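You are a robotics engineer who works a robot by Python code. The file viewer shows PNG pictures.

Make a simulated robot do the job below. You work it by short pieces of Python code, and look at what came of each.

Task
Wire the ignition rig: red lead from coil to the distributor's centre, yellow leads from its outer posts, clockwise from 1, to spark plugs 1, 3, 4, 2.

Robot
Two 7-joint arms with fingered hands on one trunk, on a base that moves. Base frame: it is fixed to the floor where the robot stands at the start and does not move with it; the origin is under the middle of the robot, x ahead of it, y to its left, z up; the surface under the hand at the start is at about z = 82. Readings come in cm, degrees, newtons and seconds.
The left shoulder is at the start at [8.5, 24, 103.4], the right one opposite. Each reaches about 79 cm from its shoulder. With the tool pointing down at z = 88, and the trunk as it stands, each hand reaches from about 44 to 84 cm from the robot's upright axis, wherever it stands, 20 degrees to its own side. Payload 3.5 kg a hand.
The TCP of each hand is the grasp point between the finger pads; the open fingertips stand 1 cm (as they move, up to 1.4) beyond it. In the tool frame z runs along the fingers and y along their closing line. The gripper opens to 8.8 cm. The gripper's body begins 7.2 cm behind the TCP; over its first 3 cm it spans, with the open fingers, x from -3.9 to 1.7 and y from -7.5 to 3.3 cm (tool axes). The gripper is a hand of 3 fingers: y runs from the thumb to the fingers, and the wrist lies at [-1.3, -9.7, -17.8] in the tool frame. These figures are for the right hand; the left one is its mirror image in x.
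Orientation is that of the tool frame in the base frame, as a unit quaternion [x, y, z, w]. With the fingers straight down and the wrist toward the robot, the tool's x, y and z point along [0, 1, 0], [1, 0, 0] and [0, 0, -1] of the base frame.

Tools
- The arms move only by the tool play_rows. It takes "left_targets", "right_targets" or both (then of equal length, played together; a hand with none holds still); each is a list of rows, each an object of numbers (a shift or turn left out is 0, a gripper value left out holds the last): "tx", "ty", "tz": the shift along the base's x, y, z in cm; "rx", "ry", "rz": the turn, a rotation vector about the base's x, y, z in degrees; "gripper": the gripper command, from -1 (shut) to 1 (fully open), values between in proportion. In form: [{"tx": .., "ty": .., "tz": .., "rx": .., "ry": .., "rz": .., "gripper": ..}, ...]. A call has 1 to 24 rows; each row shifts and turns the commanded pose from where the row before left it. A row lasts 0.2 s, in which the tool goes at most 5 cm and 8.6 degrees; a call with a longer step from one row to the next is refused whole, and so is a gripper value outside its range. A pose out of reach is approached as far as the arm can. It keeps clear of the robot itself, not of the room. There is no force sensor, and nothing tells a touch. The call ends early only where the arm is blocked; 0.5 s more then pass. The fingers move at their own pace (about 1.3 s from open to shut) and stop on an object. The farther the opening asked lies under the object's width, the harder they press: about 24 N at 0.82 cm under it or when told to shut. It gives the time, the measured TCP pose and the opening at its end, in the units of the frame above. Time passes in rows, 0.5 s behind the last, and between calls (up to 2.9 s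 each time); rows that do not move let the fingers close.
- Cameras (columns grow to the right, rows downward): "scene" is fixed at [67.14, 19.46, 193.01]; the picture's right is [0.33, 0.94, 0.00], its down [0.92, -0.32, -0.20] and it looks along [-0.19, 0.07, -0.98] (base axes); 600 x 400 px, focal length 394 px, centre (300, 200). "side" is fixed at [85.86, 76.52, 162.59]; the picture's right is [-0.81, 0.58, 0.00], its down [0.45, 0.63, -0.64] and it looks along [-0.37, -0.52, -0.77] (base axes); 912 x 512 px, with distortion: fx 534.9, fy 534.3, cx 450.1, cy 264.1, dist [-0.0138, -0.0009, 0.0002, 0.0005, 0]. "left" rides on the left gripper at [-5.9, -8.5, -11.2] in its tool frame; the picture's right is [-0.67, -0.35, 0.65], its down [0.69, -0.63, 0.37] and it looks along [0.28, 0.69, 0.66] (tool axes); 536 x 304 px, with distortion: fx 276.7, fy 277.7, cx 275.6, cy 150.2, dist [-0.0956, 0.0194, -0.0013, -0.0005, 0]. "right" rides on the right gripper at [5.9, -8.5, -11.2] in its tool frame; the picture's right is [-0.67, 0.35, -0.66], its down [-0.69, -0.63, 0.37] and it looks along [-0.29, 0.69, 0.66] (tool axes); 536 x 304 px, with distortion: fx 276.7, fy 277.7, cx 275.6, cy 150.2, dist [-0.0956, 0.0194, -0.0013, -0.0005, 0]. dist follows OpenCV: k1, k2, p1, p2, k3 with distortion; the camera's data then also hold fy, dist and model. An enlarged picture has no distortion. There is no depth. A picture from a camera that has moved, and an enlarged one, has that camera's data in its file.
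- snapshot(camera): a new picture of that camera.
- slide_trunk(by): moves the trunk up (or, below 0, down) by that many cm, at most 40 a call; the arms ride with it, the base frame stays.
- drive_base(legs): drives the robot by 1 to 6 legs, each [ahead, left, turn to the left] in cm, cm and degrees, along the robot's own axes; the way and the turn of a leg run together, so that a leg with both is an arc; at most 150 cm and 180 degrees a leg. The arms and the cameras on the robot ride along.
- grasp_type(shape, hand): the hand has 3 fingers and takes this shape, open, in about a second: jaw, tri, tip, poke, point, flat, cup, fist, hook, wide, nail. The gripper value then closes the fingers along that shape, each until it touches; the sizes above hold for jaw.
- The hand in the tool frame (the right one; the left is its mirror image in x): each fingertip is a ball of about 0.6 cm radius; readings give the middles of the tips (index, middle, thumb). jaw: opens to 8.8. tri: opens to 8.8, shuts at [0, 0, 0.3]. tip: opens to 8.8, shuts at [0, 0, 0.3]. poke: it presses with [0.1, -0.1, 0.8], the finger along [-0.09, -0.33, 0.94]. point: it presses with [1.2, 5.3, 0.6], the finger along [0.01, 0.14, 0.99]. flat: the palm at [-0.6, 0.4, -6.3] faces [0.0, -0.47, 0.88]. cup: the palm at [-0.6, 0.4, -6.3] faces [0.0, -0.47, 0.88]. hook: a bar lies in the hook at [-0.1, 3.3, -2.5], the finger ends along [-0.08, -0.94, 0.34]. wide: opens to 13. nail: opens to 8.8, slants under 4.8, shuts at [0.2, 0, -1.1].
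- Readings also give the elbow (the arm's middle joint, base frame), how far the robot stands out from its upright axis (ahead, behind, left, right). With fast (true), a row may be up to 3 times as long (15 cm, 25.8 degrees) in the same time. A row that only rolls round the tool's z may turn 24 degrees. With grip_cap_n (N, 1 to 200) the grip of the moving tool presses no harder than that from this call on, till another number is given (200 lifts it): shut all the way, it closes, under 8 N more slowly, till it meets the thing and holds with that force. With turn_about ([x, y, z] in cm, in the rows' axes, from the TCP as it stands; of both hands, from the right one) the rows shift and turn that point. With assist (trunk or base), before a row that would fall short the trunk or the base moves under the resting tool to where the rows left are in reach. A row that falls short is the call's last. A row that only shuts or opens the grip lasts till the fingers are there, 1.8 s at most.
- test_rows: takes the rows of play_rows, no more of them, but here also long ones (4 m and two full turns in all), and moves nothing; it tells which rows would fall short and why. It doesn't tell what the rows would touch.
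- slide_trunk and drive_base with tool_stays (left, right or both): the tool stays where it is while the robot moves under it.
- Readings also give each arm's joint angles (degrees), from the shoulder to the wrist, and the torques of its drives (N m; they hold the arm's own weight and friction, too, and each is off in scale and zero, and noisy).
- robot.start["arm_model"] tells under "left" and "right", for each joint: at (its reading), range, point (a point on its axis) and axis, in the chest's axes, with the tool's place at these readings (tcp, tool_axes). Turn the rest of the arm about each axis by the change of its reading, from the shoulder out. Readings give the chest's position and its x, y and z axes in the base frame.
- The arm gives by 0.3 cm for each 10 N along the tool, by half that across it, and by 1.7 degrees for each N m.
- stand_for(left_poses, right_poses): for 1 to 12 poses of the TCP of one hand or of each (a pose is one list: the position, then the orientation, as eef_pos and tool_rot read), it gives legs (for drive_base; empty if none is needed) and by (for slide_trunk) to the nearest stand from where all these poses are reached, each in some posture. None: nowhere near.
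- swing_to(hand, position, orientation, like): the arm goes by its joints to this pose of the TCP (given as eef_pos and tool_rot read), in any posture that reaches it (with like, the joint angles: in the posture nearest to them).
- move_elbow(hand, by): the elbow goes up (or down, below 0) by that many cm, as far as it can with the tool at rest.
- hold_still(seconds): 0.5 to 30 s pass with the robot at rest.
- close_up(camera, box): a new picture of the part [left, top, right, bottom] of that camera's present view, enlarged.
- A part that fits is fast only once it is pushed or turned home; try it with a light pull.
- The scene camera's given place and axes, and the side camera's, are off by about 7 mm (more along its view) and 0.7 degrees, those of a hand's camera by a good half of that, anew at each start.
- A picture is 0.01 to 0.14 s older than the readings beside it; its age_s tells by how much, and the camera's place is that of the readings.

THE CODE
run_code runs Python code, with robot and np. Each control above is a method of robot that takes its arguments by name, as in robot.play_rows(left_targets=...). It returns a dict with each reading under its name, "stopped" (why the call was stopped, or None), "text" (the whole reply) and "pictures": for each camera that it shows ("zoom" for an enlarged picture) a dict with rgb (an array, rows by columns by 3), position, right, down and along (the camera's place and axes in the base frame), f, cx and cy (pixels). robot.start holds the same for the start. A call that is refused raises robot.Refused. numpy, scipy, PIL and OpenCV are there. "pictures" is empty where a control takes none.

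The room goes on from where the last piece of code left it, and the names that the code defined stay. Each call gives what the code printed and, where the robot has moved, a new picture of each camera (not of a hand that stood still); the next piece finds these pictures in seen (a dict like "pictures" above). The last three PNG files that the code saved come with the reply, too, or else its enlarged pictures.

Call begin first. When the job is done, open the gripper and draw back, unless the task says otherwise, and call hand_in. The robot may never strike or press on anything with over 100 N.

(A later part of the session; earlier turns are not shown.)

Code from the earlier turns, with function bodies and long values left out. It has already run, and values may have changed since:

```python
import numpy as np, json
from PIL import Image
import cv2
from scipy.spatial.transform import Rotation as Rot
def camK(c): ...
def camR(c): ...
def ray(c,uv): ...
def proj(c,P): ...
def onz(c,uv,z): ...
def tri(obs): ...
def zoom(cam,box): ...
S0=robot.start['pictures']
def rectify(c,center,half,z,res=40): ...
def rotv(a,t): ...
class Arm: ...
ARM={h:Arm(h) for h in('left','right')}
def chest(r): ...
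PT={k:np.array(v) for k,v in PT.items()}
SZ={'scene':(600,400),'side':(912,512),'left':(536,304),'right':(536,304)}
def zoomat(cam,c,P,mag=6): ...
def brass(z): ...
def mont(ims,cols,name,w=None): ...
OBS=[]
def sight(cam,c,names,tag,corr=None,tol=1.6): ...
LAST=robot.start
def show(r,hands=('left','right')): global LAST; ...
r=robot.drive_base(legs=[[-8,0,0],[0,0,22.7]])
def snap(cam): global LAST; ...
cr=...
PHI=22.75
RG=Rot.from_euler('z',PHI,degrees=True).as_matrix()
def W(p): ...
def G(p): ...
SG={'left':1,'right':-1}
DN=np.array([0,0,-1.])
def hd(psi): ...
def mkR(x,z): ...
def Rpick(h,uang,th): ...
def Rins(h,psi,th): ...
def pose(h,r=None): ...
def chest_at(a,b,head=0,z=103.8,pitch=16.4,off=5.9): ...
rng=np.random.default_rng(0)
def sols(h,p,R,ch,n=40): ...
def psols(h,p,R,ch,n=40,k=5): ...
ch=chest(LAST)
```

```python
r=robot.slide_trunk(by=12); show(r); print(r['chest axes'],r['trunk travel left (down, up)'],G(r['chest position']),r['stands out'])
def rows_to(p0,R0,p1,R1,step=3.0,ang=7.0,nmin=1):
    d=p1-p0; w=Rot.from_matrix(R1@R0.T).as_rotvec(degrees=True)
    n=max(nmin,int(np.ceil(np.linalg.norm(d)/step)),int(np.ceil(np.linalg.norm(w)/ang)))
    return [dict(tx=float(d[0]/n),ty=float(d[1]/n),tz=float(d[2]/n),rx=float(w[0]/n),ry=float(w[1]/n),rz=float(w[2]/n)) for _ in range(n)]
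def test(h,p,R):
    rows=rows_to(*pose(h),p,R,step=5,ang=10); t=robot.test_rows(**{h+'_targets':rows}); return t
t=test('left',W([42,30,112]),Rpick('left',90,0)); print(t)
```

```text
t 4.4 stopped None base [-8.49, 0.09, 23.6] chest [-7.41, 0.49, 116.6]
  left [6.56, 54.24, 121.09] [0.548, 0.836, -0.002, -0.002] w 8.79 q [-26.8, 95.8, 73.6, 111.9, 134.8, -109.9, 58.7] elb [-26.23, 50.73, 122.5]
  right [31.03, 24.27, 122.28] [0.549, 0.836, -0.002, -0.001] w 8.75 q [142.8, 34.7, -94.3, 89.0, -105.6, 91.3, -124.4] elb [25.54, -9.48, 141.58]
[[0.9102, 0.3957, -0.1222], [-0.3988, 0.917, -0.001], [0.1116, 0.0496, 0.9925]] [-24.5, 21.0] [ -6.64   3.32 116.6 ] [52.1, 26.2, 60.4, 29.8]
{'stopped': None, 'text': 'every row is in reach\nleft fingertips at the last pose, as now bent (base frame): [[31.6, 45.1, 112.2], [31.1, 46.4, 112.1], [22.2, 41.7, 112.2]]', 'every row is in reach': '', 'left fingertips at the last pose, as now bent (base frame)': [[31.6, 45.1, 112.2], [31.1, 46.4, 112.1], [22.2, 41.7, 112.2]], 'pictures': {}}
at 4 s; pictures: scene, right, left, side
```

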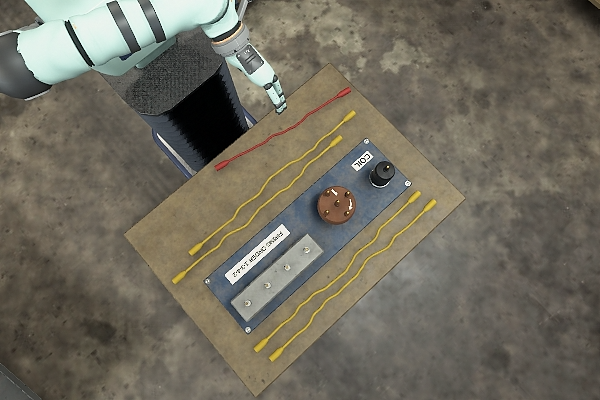

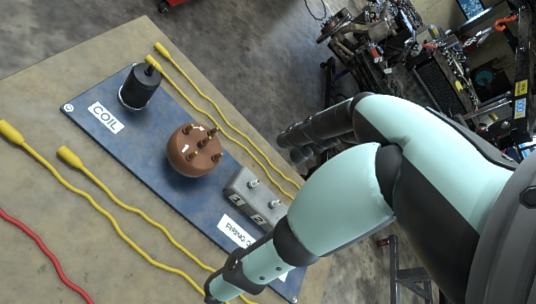

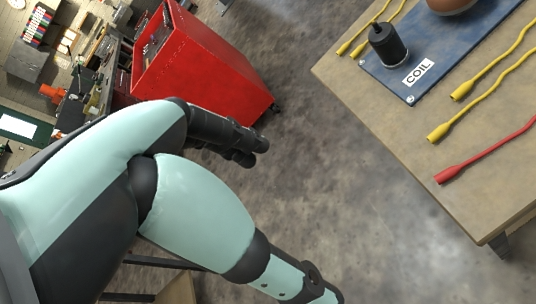

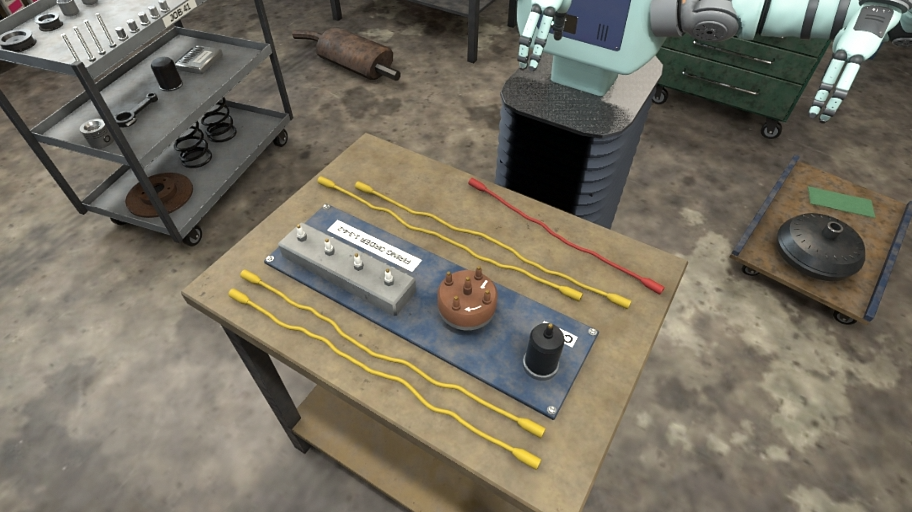

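```python
def interp(ps,step=3,ang=7):
    out=[ps[0]]
    for (p0,R0),(p1,R1) in zip(ps[:-1],ps[1:]):
        d=p1-p0; w=Rot.from_matrix(R1@R0.T).as_rotvec()
        n=max(1,int(np.ceil(np.linalg.norm(d)/step)),int(np.ceil(np.degrees(np.linalg.norm(w))/ang)))
        for k in range(1,n+1): out.append((p0+d*k/n,Rot.from_rotvec(w*k/n).as_matrix()@R0))
    return out
def track(h,q,path,ch):
    A=ARM[h];qs=[];mx=0;mg=999;ez=999
    for p,R in path:
        pc,Rc,pts,axs=A.fk(q,ch); J=np.vstack([np.cross(axs,pc-pts).T,20*axs.T]); nv=np.linalg.svd(J)[2][-1]
        lo=q-A.rng[:,0];hi=A.rng[:,1]-q
        g=np.exp(-lo/15)-np.exp(-hi/15)
        q1,e=A.ik(p,R,ch,q+nv*np.clip(8*(nv@g),-3,3))
        if e>0.15: return None
        mx=max(mx,np.abs(q1-q).max());q=q1;qs.append(q)
        mg=min(mg,(q-A.rng[:,0]).min(),(A.rng[:,1]-q).min()); ez=min(ez,A.fk(q,ch)[2][3][2])
    return qs,mx,mg,ez
def search(h,ps,ch,n=40,k=6):
    path=interp(ps);res=[]
    for q,e,m in sols(h,*ps[0],ch,n):
        t=track(h,q,path,ch)
        if t: res.append((t[2],t[1],t[3],q,t[0][-1],e,G(ARM[h].fk(t[0][-1],ch)[2][3])))
    res.sort(key=lambda t:-t[0]+max(0,t[1]-20))
    seenq=[]
    for t in res:
        if any(np.abs(t[3]-s).max()<20 for s in seenq): continue
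        seenq.append(t[3]); print('  marg %d step %d elbz %d'%t[:3],t[3].round(0),t[4].round(0),t[5].round(0),t[6].round(0))
        if len(seenq)>=k:break
    return res
ch=chest(LAST)
for th in (15,30):
    print('left th',th)
    search('left',[(W([37,39,84]),Rpick('left',90,th)),(W([40,39,100]),Rpick('left',90,th)),(W([55,30,104]),Rins('left',-45,th)),(W([63,27,96]),Rins('left',-45,th)),(W([58,12,94]),Rins('left',-30,th))],ch)
    print('right')
    search('right',[(W([30,-3,84]),Rpick('right',-90,th)),(W([38,-3,100]),Rpick('right',-90,th)),(W([52,0,104]),Rins('right',45,th)),(W([61,12,95]),Rins('right',45,th))],ch)
    print('right Y')
    search('right',[(W([43,-24,84]),Rpick('right',-90,th)),(W([45,-24,100]),Rpick('right',-90,th)),(W([55,-20,104]),Rins('right',35,th)),(W([65,-10,92]),Rins('right',30,th))],ch)
```

```text
left th 15
  marg 5 step 9 elbz 92 [ 63.  83. -88. 122.  45. -68.  96.] [ 39.  12. -30.  87. -18. -65. 160.] [ 12.  54. 117.] [16. 30. 92.]
  marg 3 step 17 elbz 86 [  13.    6.   16.  120.   33. -106.   16.] [ 31. -20.   5.  86. -35. -38. 114.] [ 3. 31. 87.] [10. 16. 91.]
  marg 3 step 17 elbz 88 [  24.  -17.   37.  120.   20. -102.  -12.] [ 31. -20.   5.  86. -35. -38. 114.] [ 7. 19. 89.] [10. 16. 91.]
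  marg 3 step 17 elbz 92 [ 103.   74. -138.  121.   34.  -57.  120.] [ 39.  13. -31.  87. -18. -66. 161.] [ 18.  49. 125.] [16. 30. 92.]
  marg 3 step 13 elbz 92 [  87.   81. -117.  121.   40.  -62.  107.] [ 39.  13. -31.  87. -18. -66. 161.] [ 15.  52. 121.] [16. 30. 92.]
  marg 3 step 17 elbz 90 [ 11.  43.  -8. 120.  47. -98.  51.] [ 31. -20.   5.  86. -35. -38. 114.] [ 2. 47. 94.] [10. 16. 91.]
right
  marg 3 step 11 elbz 95 [  51.   27.  -69.  122.   77. -154.  143.] [ 58.   2. -42.  60. -18. -55. 167.] [ 21. -28.  97.] [ 23. -15.  98.]
  marg 3 step 11 elbz 86 [  18.    3.  -43.  121.   24. -139.   84.] [ 51. -10. -20.  60. -33. -44. 148.] [  6. -20.  87.] [ 19. -11.  96.]
  marg 3 step 11 elbz 97 [  92.   29. -106.  122.   81. -115.  156.] [ 59.   3. -44.  60. -17. -56. 169.] [ 30. -23. 115.] [ 23. -15.  99.]
  marg 3 step 11 elbz 88 [   0.  -20.  -32.  120.  -12. -109.   42.] [ 51. -10. -20.  60. -33. -44. 147.] [-3. -9. 88.] [ 19. -11.  96.]
  marg 3 step 11 elbz 90 [  71.   31.  -87.  122.  158.  137. -132.] [ 51. -11. -17.  60. 123.  43. -57.] [ 27. -27. 106.] [ 18. -10.  96.]
  marg 3 step 13 elbz 97 [ 127.    6. -135.  121.   76.  -68.  166.] [ 59.   3. -44.  60. -17. -56. 169.] [ 25.  -7. 129.] [ 23. -15.  99.]
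right Y
  marg 13 step 8 elbz 93 [ 45.  60. -54. 112.  53. -92.  86.] [ 44.  14. -23.  69. -23. -48. 158.] [ 16. -43. 105.] [ 19. -23.  94.]
  marg 10 step 11 elbz 89 [  22.   23.  -10.  111.   36. -108.   49.] [ 43. -12.  17.  68. -35. -27. 113.] [  9. -31.  90.] [ 16. -12.  93.]
  marg 3 step 11 elbz 87 [  22.   -3.   10.  111.   18. -104.   20.] [ 47. -20.  32.  69. -31. -21.  92.] [  8. -19.  88.] [16. -9. 95.]
  marg 3 step 18 elbz 96 [ 106.   56. -136.  112.   48.  -58.  125.] [ 48.  20. -34.  69. -18. -53. 169.] [ 25. -35. 125.] [ 21. -26.  96.]
  marg 3 step 12 elbz 89 [ 27. -19.  25. 111.   5. -96.  -0.] [ 47. -20.  33.  69. -30. -21.  91.] [  9. -11.  90.] [16. -9. 95.]
  marg 3 step 14 elbz 96 [ 77.  67. -96. 113.  54. -76. 104.] [ 48.  20. -34.  69. -18. -53. 169.] [ 21. -42. 116.] [ 21. -26.  96.]
left th 30
  marg 17 step 7 elbz 94 [ 44.  72. -63. 122.  48. -97.  90.] [ 45.  15. -33.  88.   4. -83. 152.] [ 12.  53. 109.] [19. 31. 95.]
  marg 14 step 8 elbz 91 [  17.   50.  -25.  120.   39. -106.   64.] [ 37.  -9.  -7.  87. -17. -68. 121.] [ 5. 49. 97.] [14. 20. 92.]
  marg 3 step 12 elbz 86 [ 13.  -6.  15. 120.   7. -95.  -0.] [ 37. -20.   6.  87. -24. -59. 107.] [ 3. 25. 87.] [12. 15. 93.]
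  marg 3 step 9 elbz 90 [  11.   30.   -9.  120.   29. -107.   41.] [ 37. -20.   6.  88. -24. -59. 107.] [ 2. 42. 90.] [12. 15. 93.]
  marg 3 step 13 elbz 99 [ 103.   63. -138.  121.   46.  -77.  123.] [ 54.  26. -48.  89.  15. -88. 169.] [ 22.  46. 124.] [22. 34. 99.]
  marg 3 step 9 elbz 99 [ 72.  75. -98. 122.  48. -89. 104.] [ 54.  26. -48.  89.  15. -88. 169.] [ 16.  52. 116.] [22. 34. 99.]
right
  marg 3 step 10 elbz 87 [  13.  -10.  -42.  112.   -3. -132.   63.] [ 58.  -7. -23.  60. -10. -62. 136.] [  2. -13.  87.] [ 21. -11.  98.]
  marg 3 step 10 elbz 88 [   4.  -20.  -37.  111.  -23. -113.   44.] [ 58.  -7. -23.  60. -10. -62. 136.] [-2. -9. 88.] [ 21. -11.  98.]
  marg 3 step 10 elbz 87 [  24.    1.  -49.  112.   28. -155.   92.] [ 58.  -7. -24.  60.  -9. -63. 137.] [  8. -18.  88.] [ 21. -11.  99.]
  marg 3 step 10 elbz 102 [  75.   23.  -91.  114.  105. -160.  166.] [ 70.   8. -55.  61.  13. -70. 163.] [ 28. -22. 106.] [ 26. -16. 104.]
right Y
  marg 23 step 8 elbz 95 [  41.   49.  -48.  110.   49. -114.   83.] [ 50.  17. -26.  70.   0. -65. 145.] [ 16. -39. 100.] [ 22. -24.  97.]
  marg 15 step 8 elbz 88 [  22.   12.  -10.  109.   15. -109.   37.] [ 47.  -6.   9.  70. -20. -52. 112.] [  9. -25.  88.] [ 18. -14.  94.]
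  marg 13 step 8 elbz 91 [  27.   30.  -25.  109.   32. -115.   60.] [ 46.   2.  -4.  70. -13. -57. 124.] [ 12. -33.  92.] [ 19. -18.  94.]
  marg 5 step 8 elbz 88 [ 22. -14.  11. 109.  -9. -91.   5.] [ 48. -13.  20.  70. -24. -47. 102.] [  7. -13.  88.] [ 18. -11.  95.]
at 4 s; pictures: none, as the robot has not moved
```

```python
def swing(h,p,R,like):
    q,e=ARM[h].ik(p,R,chest(LAST),like); print('ik',q.round(0),round(e,2))
    r=robot.swing_to(hand=h,position=[float(x) for x in p],orientation=[float(x) for x in Rot.from_matrix(R).as_quat()],like=[float(x) for x in q]); show(r,[h]); return r
for h,p,R in [('right',W([42,-18,114]),Rpick('right',-90,10)),('left',W([42,32,112]),Rpick('left',90,10))]:
    try: swing(h,p,R,[55,55,-60,110,50,-100,90])
    except robot.Refused as e: print(h,e)
cr=[]
for cam in('left','right'): cr+=sight(cam,snap(cam),PT,2,tol=1.8)
mont(cr,10,'m.png')
```

```text
ik [  84.   67.  -44.  116.  113. -129.  104.] 0.02
t 8.9 stopped None base [-8.49, 0.09, 23.6] chest [-7.59, 0.25, 117.05]
  right [45.76, -0.47, 113.98] [0.551, 0.83, -0.047, 0.075] w 8.75 q [84.7, 67.9, -46.5, 116.8, 111.3, -125.6, 102.5] elb [35.29, -29.51, 122.37]
ik [  73.   77.  -40.  116.  104. -113.   85.] 0.0
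t 12.5 stopped None base [-8.49, 0.09, 23.6] chest [-7.58, 0.29, 116.69]
  left [26.36, 45.88, 111.96] [0.551, 0.83, 0.045, -0.071] w 8.79 q [76.2, 78.1, -42.5, 116.6, 105.4, -111.9, 85.6] elb [-5.86, 53.6, 121.28]
at 13 s; pictures: scene, right, left, side, m.png
```

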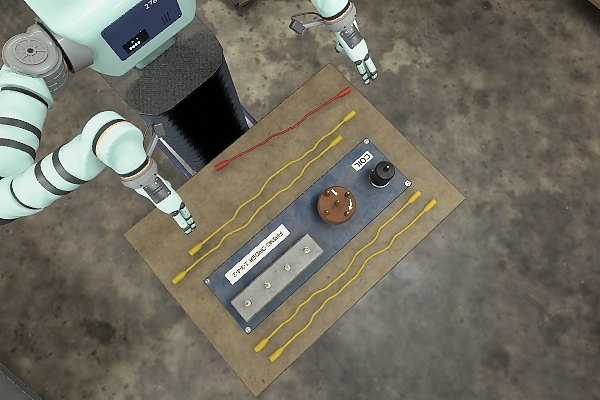

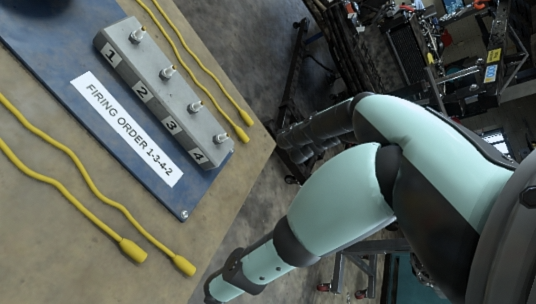

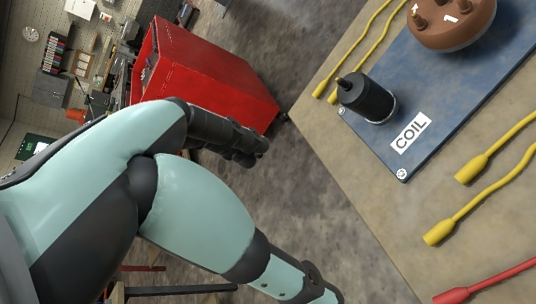

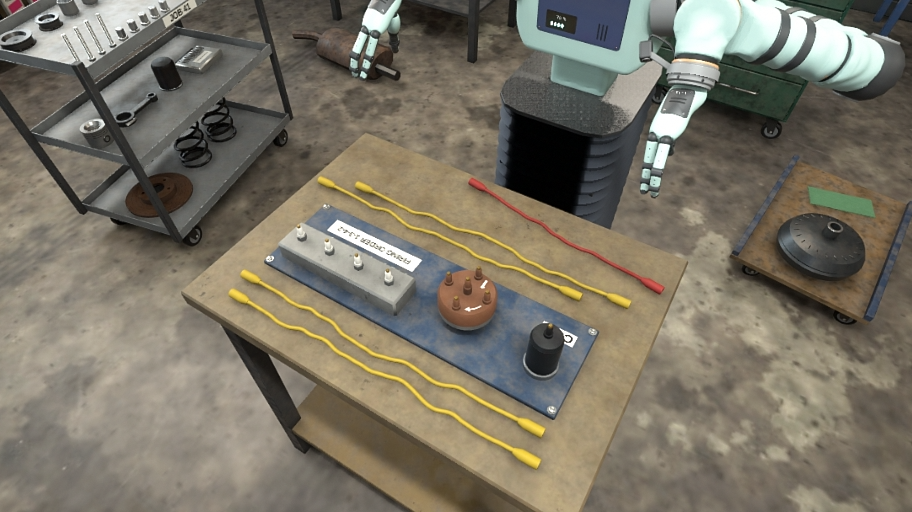

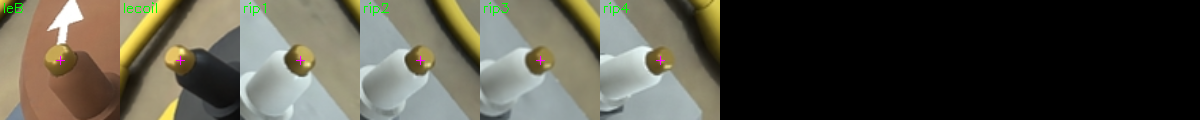

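```python
from scipy.optimize import least_squares
CAMS=['scene','side','left','right']; CAL={c:np.zeros(6) for c in CAMS}
def corr(cam,c,cal=None):
    x=(cal or CAL)[cam]; R=camR(c); o=dict(c)
    o['position']=np.array(c['position'])+R.T@x[:3]
    R2=Rot.from_rotvec(x[3:],degrees=True).as_matrix()@R
    o['right'],o['down'],o['along']=R2; return o
def pin(c,P):
    q=camR(c)@(P-c['position']); return np.array([c['cx']+c['f']*q[0]/q[2],c['cy']+c.get('fy',c['f'])*q[1]/q[2]]),q[2]
EXTRA=[]
def BA(verbose=True):
    global CAL
    names=list(PT); tags=sorted({(o['cam'],o['tag']) for o in OBS if o['cam'] in('left','right')})
    def unpack(x):
        cal={c:x[6*i:6*i+6] for i,c in enumerate(CAMS)}; k=24
        P={n:x[k+3*i:k+3*i+3] for i,n in enumerate(names)}; k+=3*len(names)
        T={t:x[k+6*i:k+6*i+6] for i,t in enumerate(tags)}
        return cal,P,T
    def res(x,raw=False):
        cal,P,T=unpack(x);out=[];rr=[]
        for o in OBS:
            c=corr(o['cam'],o['c'],cal)
            if (o['cam'],o['tag']) in T: c=corr('t',c,{'t':T[(o['cam'],o['tag'])]})
            uv,d=pin(c,P[o['n']]); e=(uv-o['uv'])*d/c['f']; rr.append(e); out+=list(e/0.03)
        for o in EXTRA:
            c=corr(o['cam'],o['c'],cal); uv,d=pin(c,o['P']); e=(uv-o['uv'])*d/c['f']; rr.append(e); out+=list(e/o.get('s',0.1))
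        for c in CAMS:
            s=1 if c in('scene','side') else 0.55
            out+=list(cal[c]/np.array([.6,.6,1.0,.6,.6,.6])/s)
        for t in tags: out+=list(T[t]/np.array([.05,.05,.05,.1,.1,.1]))
        return np.array(rr) if raw else np.array(out)
    x0=np.r_[np.concatenate([CAL[c] for c in CAMS]),np.concatenate([PT[n] for n in names]),np.zeros(6*len(tags))]
    s=least_squares(res,x0,loss='soft_l1',f_scale=2.0)
    cal,P,T=unpack(s.x); CAL={c:cal[c].copy() for c in CAMS}
    for n in names: PT[n]=P[n].copy()
    rr=res(s.x,True); cov=np.linalg.inv(s.J.T@s.J) if hasattr(s,'J') else np.linalg.inv(s.jac.T@s.jac); sd=np.sqrt(np.diag(cov))
    if verbose:
        for c in CAMS: print(c,CAL[c])
        for i,n in enumerate(names): print(n,G(PT[n]),sd[24+3*i:27+3*i])
        print('rms',np.sqrt((rr**2).mean()),'max',np.abs(rr).max(),'T',np.abs(np.array(list(T.values()))).max(0))
    return rr
rr=BA()
def play(rowsd,**kw):
    n=max(len(v) for v in rowsd.values())
    for h in rowsd: rowsd[h]=rowsd[h]+[{} if False else dict(tx=0.0)]*(n-len(rowsd[h]))
    for i in range(0,n,24):
        r=robot.play_rows(**{h+'_targets':v[i:i+24] for h,v in rowsd.items()},**kw)
        global LAST; LAST=r
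        if r['stopped']: print('STOPPED',r['stopped']); break
    return r
def move(tg,step=3.0,ang=7.0,quiet=False,check=True,**kw):
    # tg: {hand:(p,R)}; both hands arrive together
    n=max(len(rows_to(*pose(h),*tg[h],step,ang)) for h in tg)
    rows={h:rows_to(*pose(h),*tg[h],step,ang,nmin=n) for h in tg}
    if check and n<=24:
        t=robot.test_rows(**{h+'_targets':v for h,v in rows.items()})
        if 'every row is in reach' not in t['text']: print('TEST:',t['text']); raise RuntimeError('not in reach')
    r=play(rows,**kw)
    for h in tg:
        p,R=pose(h)
        if not quiet: print(h,'at',G(p),'err',G(p-tg[h][0]),'rot %.1f'%np.degrees(Rot.from_matrix(R@tg[h][1].T).magnitude()),'w',r[h+'_gripper_width'],'q',np.round(r[h+'_joint angles']),'elb',G(r[h+'_elbow']).round(0))
    return r
move({'left':(W([55,26,108]),Rins('left',-50,35)),'right':(W([55,-6,108]),Rins('right',40,35))})
cr=[]
for cam in('left','right'): cr+=sight(cam,snap(cam),PT,3,corr,tol=0.8)
mont(cr,10,'m.png')
```

```text
scene [-0.13  0.21 -0.26  0.37  0.27  0.  ]
side [ 0.14  0.09 -0.29  0.03 -0.14  0.01]
left [ 0.15 -0.21  0.39 -0.1  -0.06 -0.18]
right [ 0.1   0.13 -0.   -0.03 -0.08 -0.14]
A [57.44 11.78 92.78] [0.2  0.2  0.33]
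B [61.14 15.49 92.77] [0.2  0.21 0.33]
C [64.87 11.8  92.76] [0.21 0.21 0.33]
D [61.16  8.08 92.72] [0.21 0.2  0.33]
ctr [61.16 11.78 93.77] [0.2  0.2  0.33]
coil [63.12 27.34 94.8 ] [0.21 0.24 0.32]
p1 [64.68 -2.25 90.46] [0.23 0.2  0.35]
p2 [64.69 -9.07 90.44] [0.24 0.2  0.36]
p3 [ 64.71 -15.89  90.42] [0.25 0.2  0.37]
p4 [ 64.72 -22.73  90.41] [0.27 0.2  0.39]
rms 0.004171223137772975 max 0.010527494586457372 T [0.02 0.02 0.01 0.04 0.05 0.05]
left at [ 54.96  25.94 108.  ] err [-0.04 -0.06  0.  ] rot 0.2 w 8.79 q [ 52.  60. -30. 107.  56. -70. 131.] elb [ 17.  50. 109.]
right at [ 54.9   -5.87 108.18] err [-0.1   0.13  0.18] rot 0.4 w 8.75 q [  65.   40.  -42.  107.   48. -104.  162.] elb [ 25. -33. 107.]
at 16 s; pictures: scene, right, left, side, m.png
```

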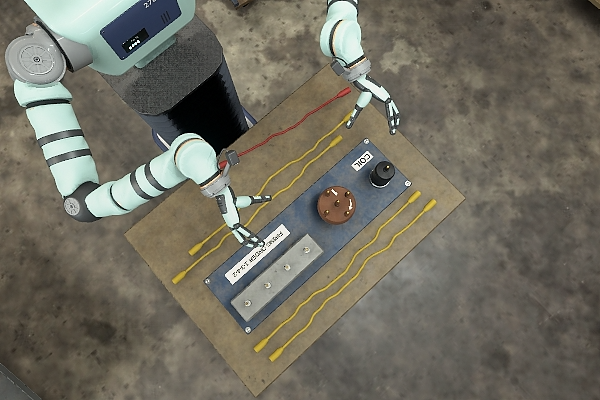

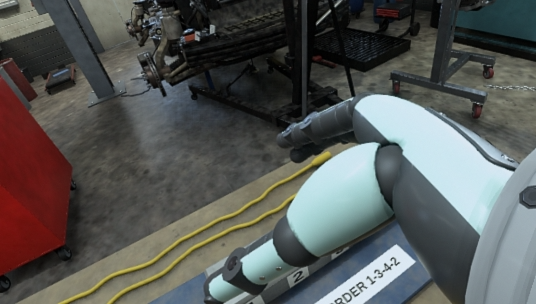

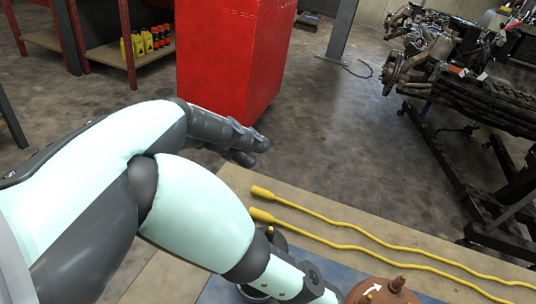

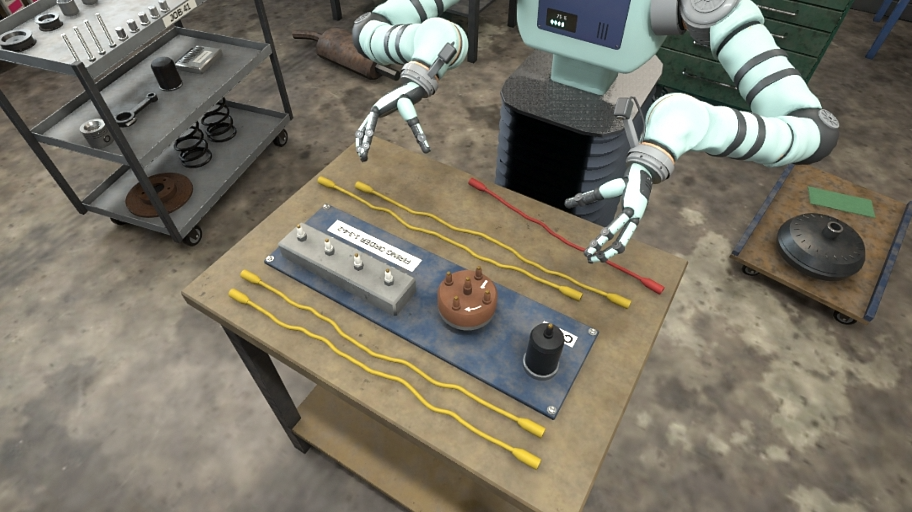

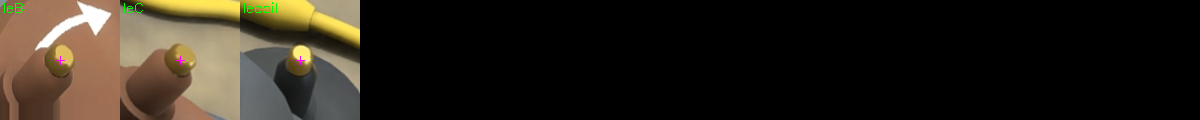

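```python
def gv(w): return float(np.clip(w/8.8*2-1,-1,1))
def grip(d,**kw):
    global LAST
    r=robot.play_rows(**{h+'_targets':[dict(gripper=gv(w))] for h,w in d.items()},**kw); LAST=r
    for h in d: print(h,'w',r[h+'_gripper_width'],r[h+'_fingertips'])
    return r
grip({'left':3.6,'right':1.9})
cs={c:snap(c) for c in('scene','side')}
ims=[]
for h in('left','right'):
    p,R=pose(h)
    for cam in cs:
        z=zoomat(cam,corr(cam,cs[cam]),p-4*R[:,2],5); im=z['rgb'].copy()
        for t in LAST[h+'_fingertips']:
            uv,d=pin(corr(cam,z),p+R@t); cv2.circle(im,(int(uv[0]),int(uv[1])),int(0.6*z['f']/d),(255,0,255),1)
        ims.append(im)
mont(ims,2,'m.png')
```

```text
left w 3.61 [[-0.48, 2.41, 0.33], [0.91, 2.41, 0.34], [-0.02, -2.46, 0.16]]
right w 1.86 [[0.53, 1.16, 0.3], [-0.88, 1.42, 0.28], [0.01, -1.42, 0.3]]
at 17 s; pictures: scene, right, left, side, m.png
```

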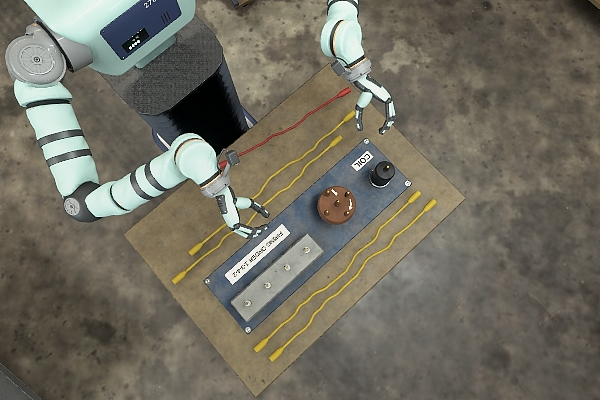

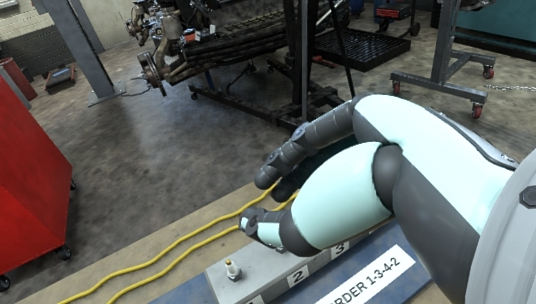

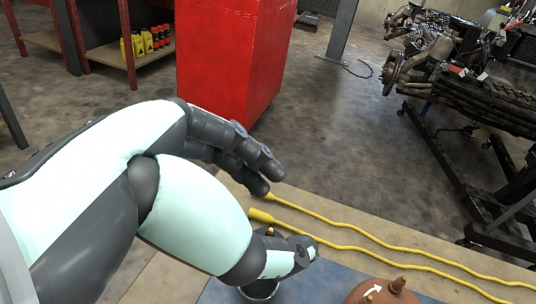

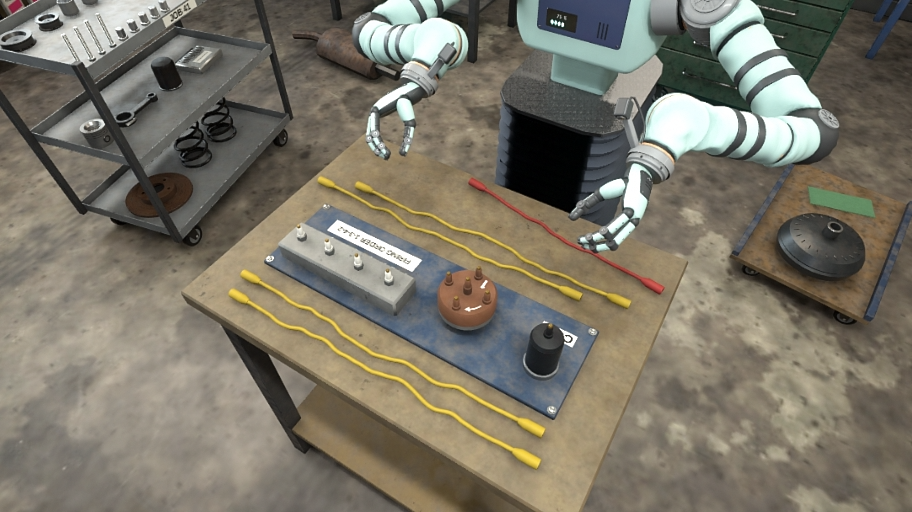

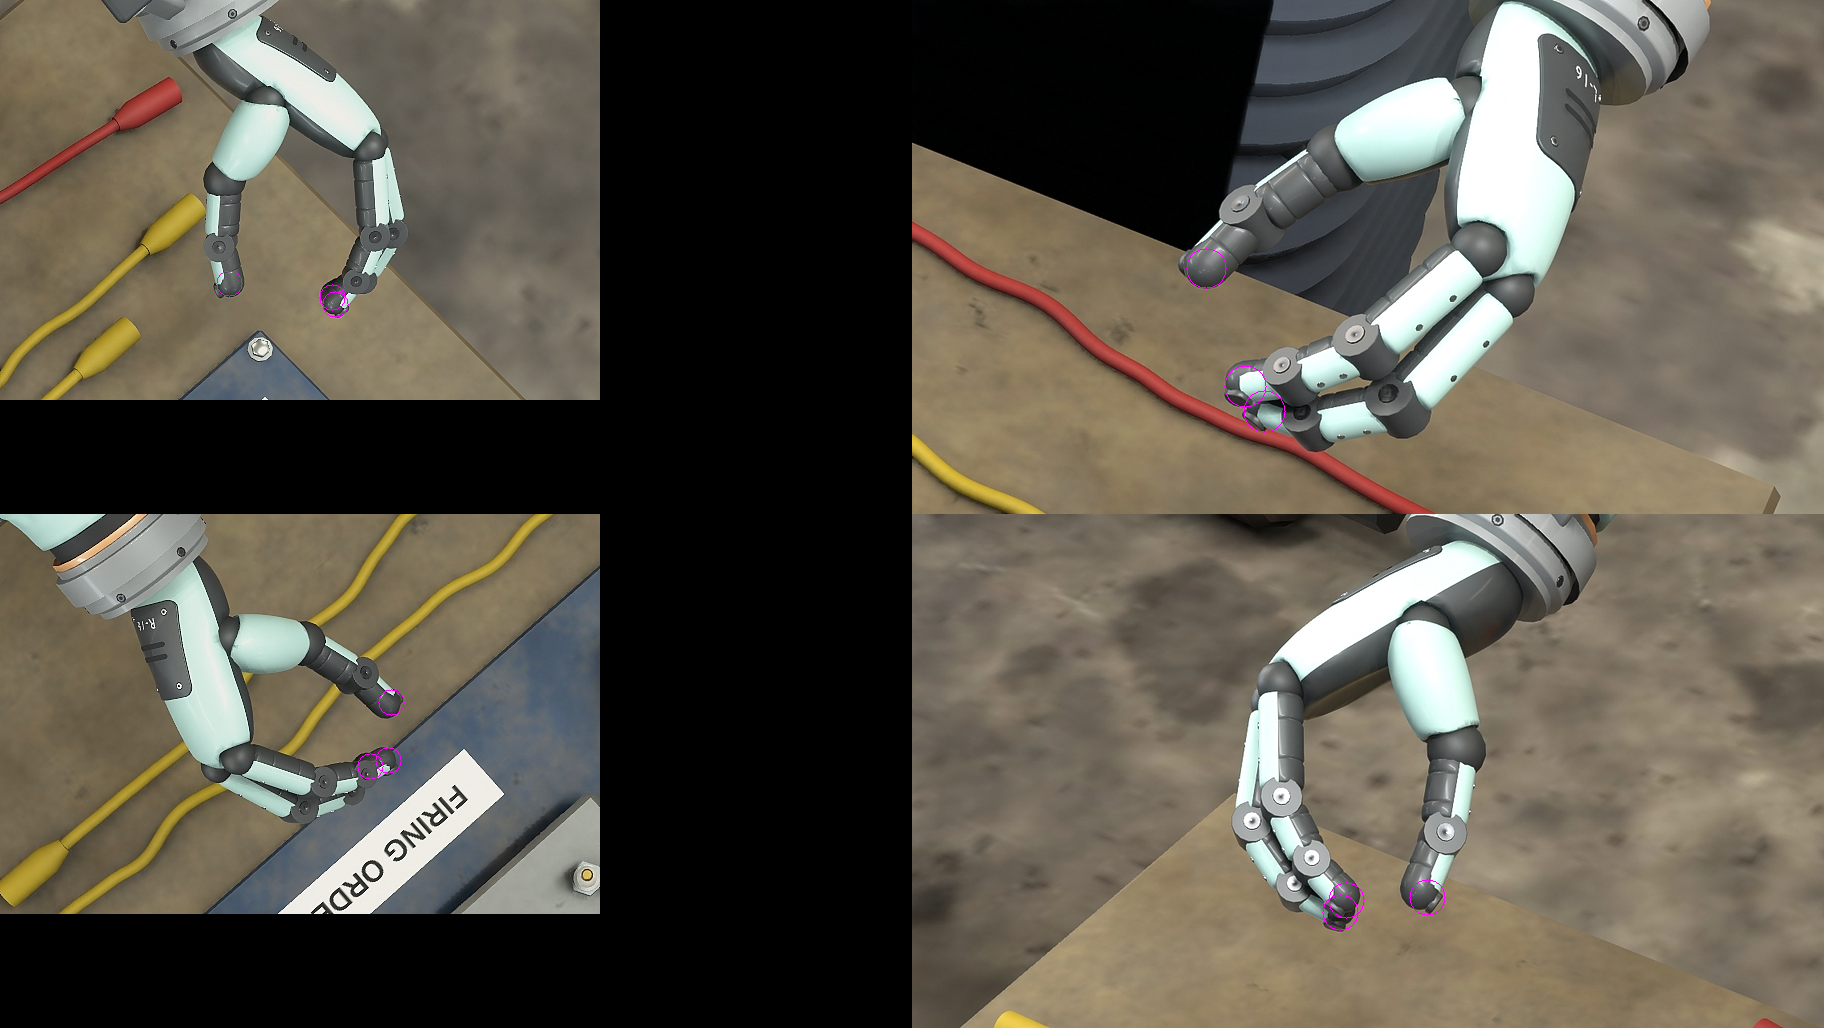

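```python
cr=[];tag=10
seq=[{'left':(W([52,24,107]),Rpick('left',40,-20)),'right':(W([52,-14,107]),Rpick('right',-40,-20))},
     {'left':(W([58,30,107]),Rpick('left',20,10)),'right':(W([58,-22,105]),Rpick('right',-20,10))},
     {'left':(W([52,26,106]),Rpick('left',90,10)),'right':(W([54,-16,104]),Rpick('right',-90,10))},
     {'left':(W([54,22,106]),Rpick('left',125,-5)),'right':(W([56,-14,104]),Rpick('right',-125,-5))}]
for tg in seq:
    try: move(tg)
    except RuntimeError as e: print(e); continue
    robot.hold_still(seconds=0.5)
    tag+=1
    for cam in('left','right'): cr+=sight(cam,snap(cam),PT,tag,corr,tol=0.6)
mont(cr,10,'m.png')
rr=BA()
```

```text
left at [ 52.09  23.98 106.95] err [ 0.09 -0.02 -0.05] rot 0.6 w 3.62 q [  76.   50.  -37.   62.  134. -100.   10.] elb [ 24.  43. 114.]
right at [ 52.28 -14.28 106.78] err [ 0.28 -0.28 -0.22] rot 0.7 w 1.91 q [ 76.  50. -40.  65. 132. -96.  13.] elb [ 25. -35. 115.]
left at [ 57.93  30.11 106.88] err [-0.07  0.11 -0.12] rot 0.5 w 3.62 q [  79.   47.  -33.   51.  120. -100.  -28.] elb [ 25.  41. 116.]
right at [ 57.73 -21.78 104.88] err [-0.27  0.22 -0.12] rot 0.6 w 1.91 q [ 75.  49. -34.  58. 118. -95. -26.] elb [ 25. -36. 115.]
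left at [ 51.99  25.87 106.19] err [-0.01 -0.13  0.19] rot 0.2 w 3.62 q [  80.   57.  -53.   96.   88. -104.   80.] elb [ 23.  45. 118.]
right at [ 54.09 -15.95 104.02] err [0.09 0.05 0.02] rot 0.5 w 1.91 q [  80.   52.  -54.   91.   83. -104.   81.] elb [ 26. -35. 116.]
left at [ 53.91  22.1  105.95] err [-0.09  0.1  -0.05] rot 0.3 w 3.62 q [  86.   49.  -59.   88.   91. -116.  126.] elb [ 26.  40. 119.]
right at [ 56.1  -14.22 104.16] err [ 0.1  -0.22  0.16] rot 0.1 w 1.91 q [  84.   46.  -58.   83.   87. -115.  124.] elb [ 27. -32. 117.]
scene [-0.06  0.22  0.2   0.34  0.31 -0.11]
side [ 0.13  0.21  0.07 -0.05 -0.19 -0.15]
left [ 0.   -0.13  0.64 -0.22 -0.31 -0.27]
right [-0.01  0.08  0.03  0.04 -0.12 -0.11]
A [57.4  11.8  92.73] [0.04 0.04 0.09]
B [61.1  15.49 92.7 ] [0.04 0.04 0.09]
C [64.8  11.79 92.69] [0.05 0.04 0.09]
D [61.1   8.11 92.69] [0.04 0.04 0.09]
ctr [61.1  11.78 93.69] [0.04 0.04 0.09]
coil [63.1  27.29 94.7 ] [0.05 0.05 0.09]
p1 [64.58 -2.2  90.48] [0.04 0.05 0.09]
p2 [64.59 -8.99 90.47] [0.05 0.05 0.1 ]
p3 [ 64.59 -15.78  90.46] [0.05 0.05 0.11]
p4 [ 64.6  -22.58  90.46] [0.06 0.06 0.12]
rms 0.010636527778163339 max 0.047983539311574015 T [0.07 0.03 0.05 0.08 0.13 0.06]
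at 29 s; pictures: scene, right, left, side, m.png
```

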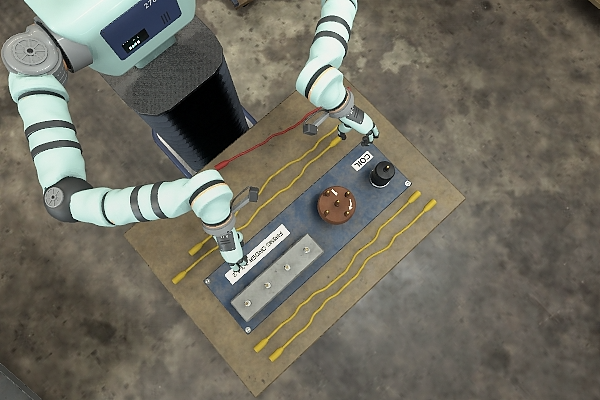

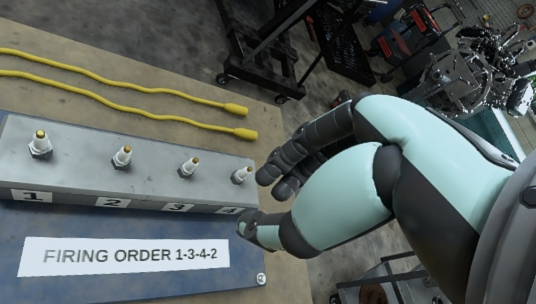

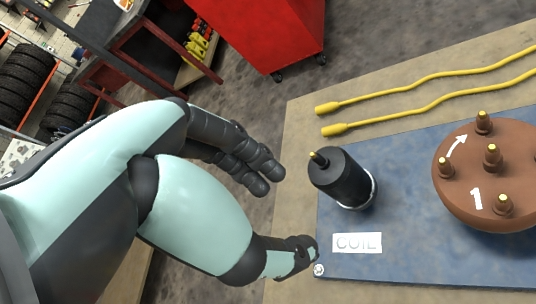

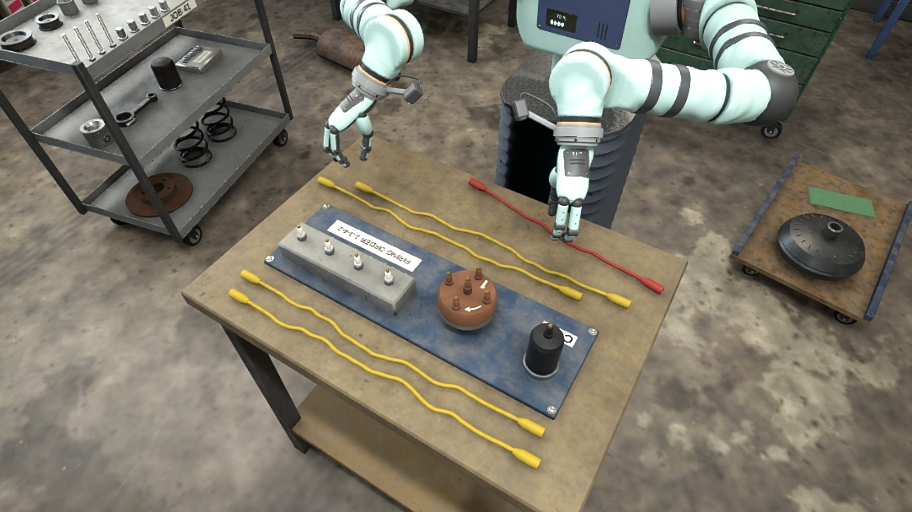

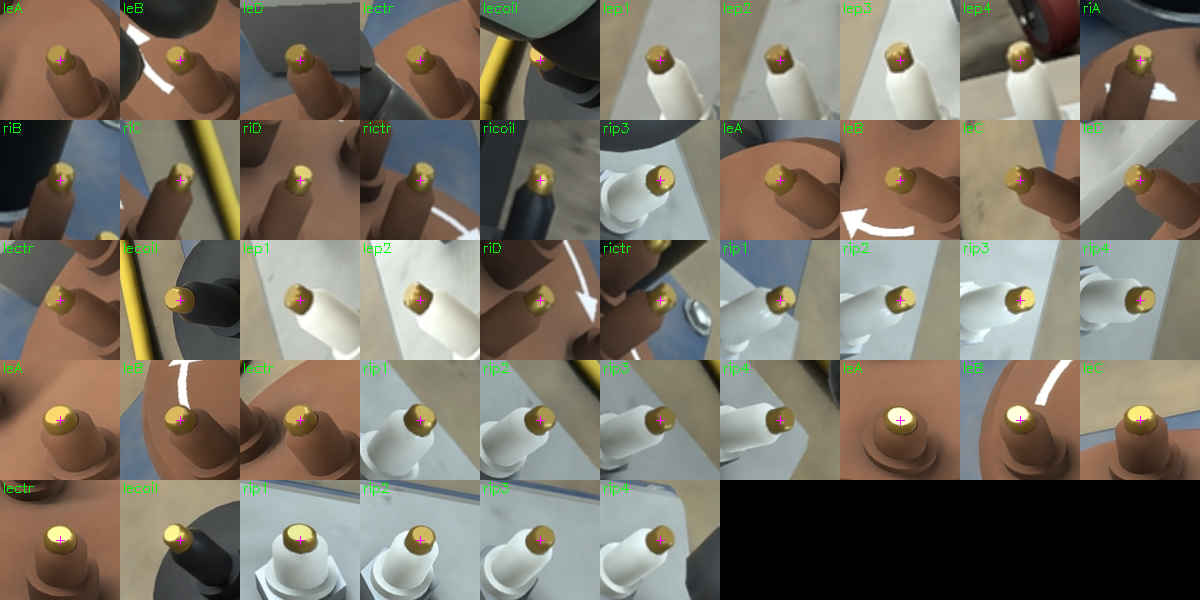

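```python
CS={c:corr(c,snap(c)) for c in('scene','side')}
def zc(cam,P,mag=6):
    c=CS[cam] if cam in CS else corr(cam,snap(cam))
    z=corr(cam,zoomat(cam,c,P,mag)); z['cam']=cam; return z
def crop(z,P,half=4.0,out=400):
    uv,d=pin(z,P); s=z['f']/d; k=out/(2*half*s)
    M=np.array([[k,0,out/2-k*(uv[0]-0.5)-0.5],[0,k,out/2-k*(uv[1]-0.5)-0.5]])
    o=dict(z); o['rgb']=cv2.warpAffine(z['rgb'],M,(out,out),flags=cv2.INTER_CUBIC); o['f']=z['f']*k; o.pop('fy',None)
    o['cx']=out/2+k*(z['cx']-uv[0]); o['cy']=out/2+k*(z['cy']-uv[1]); return o
Pb=W([73.2,32.3,83])
v=[crop(zc(c,Pb),Pb,4,500) for c in('scene','side')]
v2=[crop(zc('side',PT[n]-[0,0,1.5]),PT[n]-[0,0,1.5],2.5,500) for n in('C','p2')]
ims=[x['rgb'].copy() for x in v+v2]
for im,x,n in zip(ims[2:],v2,('C','p2')):
    for dz in np.arange(-3,0.6,0.5):
        uv,_=pin(x,PT[n]+[0,0,dz]); cv2.circle(im,(int(uv[0]),int(uv[1])),2,(255,0,255),-1); cv2.putText(im,'%.1f'%dz,(int(uv[0])+130,int(uv[1])),0,0.4,(0,255,0))
mont(ims,2,'m.png')
```

```text
at 29 s; pictures: m.png
```

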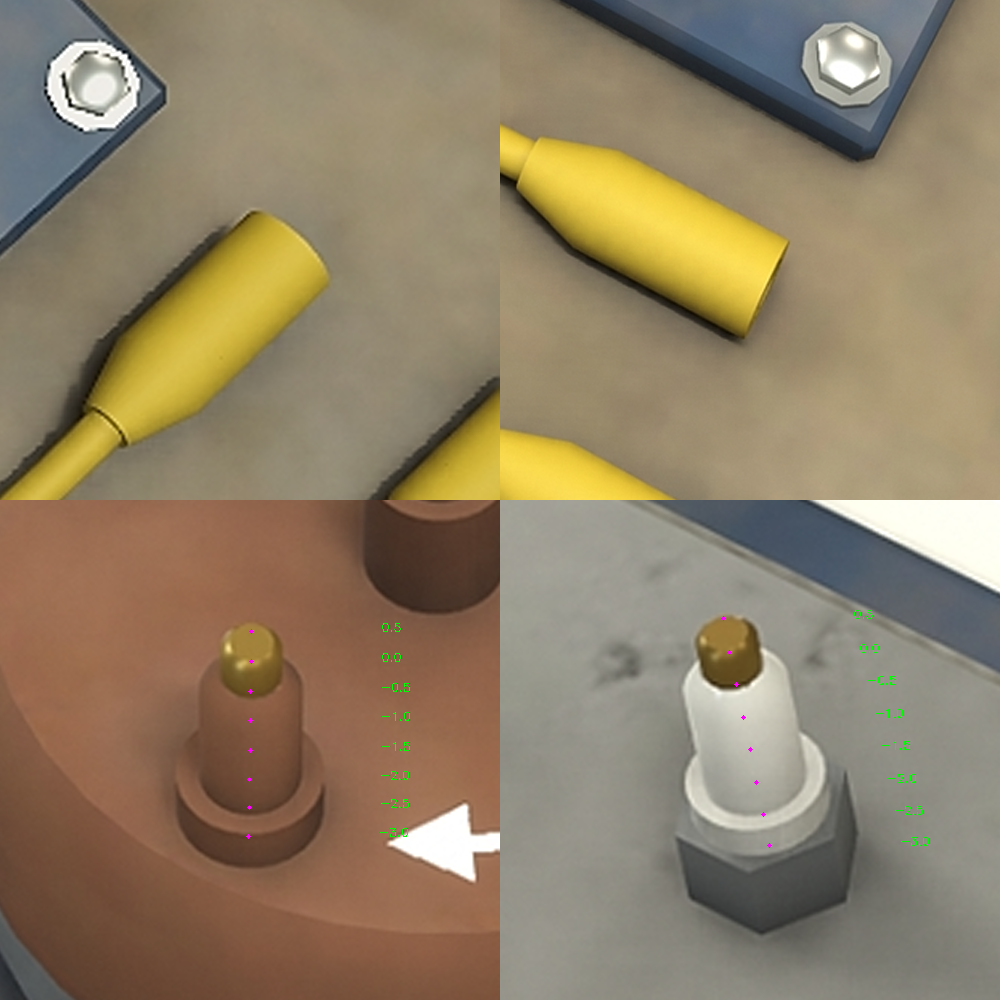

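```python
from scipy.ndimage import map_coordinates, gaussian_filter
PROF=np.array([0.85,3.1,4.4,0.45])
def perp(u):
    a=np.cross(u,[0.3,0.5,0.81]);a/=np.linalg.norm(a);return a,np.cross(u,a)
TT=np.linspace(0,2*np.pi,48,endpoint=False)
def pins(c,P):
    q=(camR(c)@(P-c['position']).T).T; return np.stack([c['cx']+c['f']*q[:,0]/q[:,2],c['cy']+c['f']*q[:,1]/q[:,2]],1)-0.5
def bootpts(M,u,prof=None):
    R,L1,L,r2=PROF if prof is None else prof; a,b=perp(u); ring=np.outer(np.cos(TT),a)+np.outer(np.sin(TT),b)
    return np.vstack([M+R*ring,M-L1*u+R*ring,M-L*u+r2*ring])
def hull(c,M,u,prof=None):
    p=pins(c,bootpts(M,u,prof)); idx=cv2.convexHull(p.astype('f4'),returnPoints=False)[:,0]; return p[idx],idx
def hn(H):
    e=np.roll(H,-1,0)-H; l=np.linalg.norm(e,axis=1)+1e-9; n=np.stack([e[:,1],-e[:,0]],1)/l[:,None]
    if ((H-H.mean(0))*n).sum()<0:n=-n
    return e,l,n
def score(c,col):
    f=c['rgb'].astype(float)+4; s=f.sum(2); R,Gc,B=f[...,0],f[...,1],f[...,2]
    if col=='y': x=(np.minimum(R,Gc*1.25)-B)/(R+12); x=(x-0.55)/0.15
    else: x=(R-np.maximum(Gc,B)*1.0)/(R+12)-1.0*np.abs(Gc-B)/(R+12); x=(x-0.38)/0.15
    return gaussian_filter(np.clip(x,-1,1),0.8)
def edges(c,sc,M,u,rad,prof=None):
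    H,idx=hull(c,M,u,prof); e,l,n=hn(H); s=c['f']/pin(c,M)[1]; cum=np.r_[0,np.cumsum(l)]; out=[]
    for t in np.arange(0,cum[-1],0.1*s):
        k=min(np.searchsorted(cum,t,side='right')-1,len(H)-1)
        if idx[k]>=96 and idx[(k+1)%len(H)]>=96: continue
        p=H[k]+e[k]*(t-cum[k])/l[k]; d=np.arange(-rad*s,rad*s,0.5); q=p+np.outer(d,n[k])
        if q.min()<1 or q[:,0].max()>sc.shape[1]-2 or q[:,1].max()>sc.shape[0]-2: continue
        v=map_coordinates(sc,[q[:,1],q[:,0]],order=1); z=np.where((v[:-1]>0)&(v[1:]<=0))[0]
        if not len(z):continue
        j=z[np.argmin(np.abs(d[z]))]; out.append(q[j]+(q[j+1]-q[j])*v[j]/(v[j]-v[j+1]))
    return np.array(out).reshape(-1,2)
def sdist(H,P):
    e,l,n=hn(H); return (P@n.T-(H*n).sum(1)).max(1)
def fitboot(views,M,u,col,freeprof=False,rads=(0.7,0.4,0.25,0.15,0.12),pri=(2.0,30),name='fit.png',wts=None):
    M=np.array(M,float);u=np.array(u,float);u/=np.linalg.norm(u);prof=PROF.copy(); M0=M.copy();u0=u.copy()
    scs=[score(c,col) for c in views]; wts=wts or [1]*len(views)
    for rad in rads:
        E=[edges(c,sc,M,u,rad,prof) for c,sc in zip(views,scs)]; a,b=perp(u); C=M-2*u
        def un(x):
            uu=u+a*x[3]/2+b*x[4]/2;uu/=np.linalg.norm(uu); return C+x[:3]+2*uu,uu,(prof+x[5:9] if freeprof else prof)
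        def res(x):
            m,uu,pr=un(x);o=[]
            for c,e,w in zip(views,E,wts):
                if len(e): o.append(w*sdist(hull(c,m,uu,pr)[0],e)*pin(c,m)[1]/c['f']/(rad/6))
            o.append((m-2*uu-(M0-2*u0))/pri[0]); o.append((uu-u0)/np.radians(pri[1]))
            return np.concatenate(o)
        s=least_squares(res,np.zeros(9 if freeprof else 5),loss='cauchy',diff_step=None,x_scale=0.1)
        M,u,prof=un(s.x)
    ims=[];st=[]
    for c,e in zip(views,E):
        im=c['rgb'].copy();H=hull(c,M,u,prof)[0]; cv2.polylines(im,[np.round(H*8).astype('i4')],True,(0,255,255),1,cv2.LINE_AA,3)
        if len(e):
            d=sdist(H,e)*pin(c,M)[1]/c['f']; st.append((int((np.abs(d)<0.04).sum()),len(d)))
            for p,dd in zip(e,d): cv2.circle(im,(int(round(p[0])),int(round(p[1]))),1,(255,0,255) if abs(dd)<0.04 else (0,0,255),-1)
        else: st.append((0,0))
        ims.append(im)
    if name: mont(ims,len(ims),name)
    return dict(M=M,u=u,prof=prof,ims=ims,st=st)
f=fitboot(v,W([73.2,34.3,83]),hd(90),'y',freeprof=True); print(G(f['M']),G(f['u']),f['prof'],f['st'])
```

```text
[73.57 34.3  82.89] [-0.02  1.   -0.  ] [0.83 4.47 4.92 0.69] [(68, 70), (71, 71)]
at 29 s; pictures: fit.png
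```

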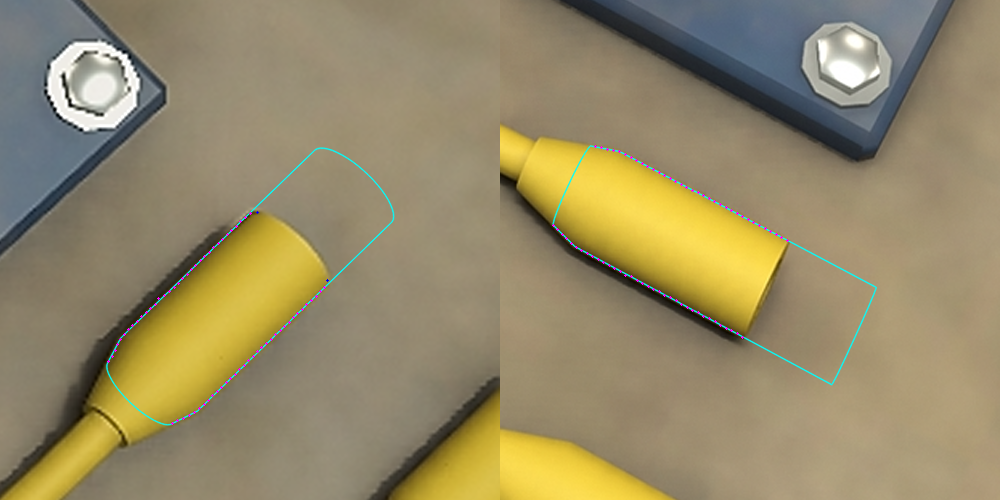

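```python
f=fitboot(v,W([73.57,32.9,82.9]),hd(90),'y',freeprof=True); print(G(f['M']),G(f['u']),f['prof'],f['st'])
ims=f['ims']
PROF=np.array([f['prof'][0],f['prof'][1],4.4,f['prof'][0]-(f['prof'][0]-f['prof'][3])*(4.4-f['prof'][1])/(f['prof'][2]-f['prof'][1])]); print(PROF)
mont(ims,2,'fit.png')
move({'left':(W([44,44,108]),Rpick('left',90,15)),'right':(W([44,-22,108]),Rpick('right',-90,15))})
```

```text
[73.61 32.76 82.91] [-0.02  1.    0.02] [0.83 2.95 4.89 0.24] [(107, 117), (108, 113)]
[0.83 2.95 4.4  0.39]
left at [ 44.   43.9 108. ] err [-0.  -0.1  0. ] rot 0.4 w 3.62 q [ 63.  89. -43. 109.  93. -89.  60.] elb [ 10.  55. 121.]
right at [ 43.72 -21.62 108.02] err [-0.28  0.38  0.02] rot 0.1 w 1.91 q [  79.   71.  -53.  118.   98. -115.   94.] elb [ 20. -43. 121.]
at 32 s; pictures: scene, right, left, side, fit.png
```

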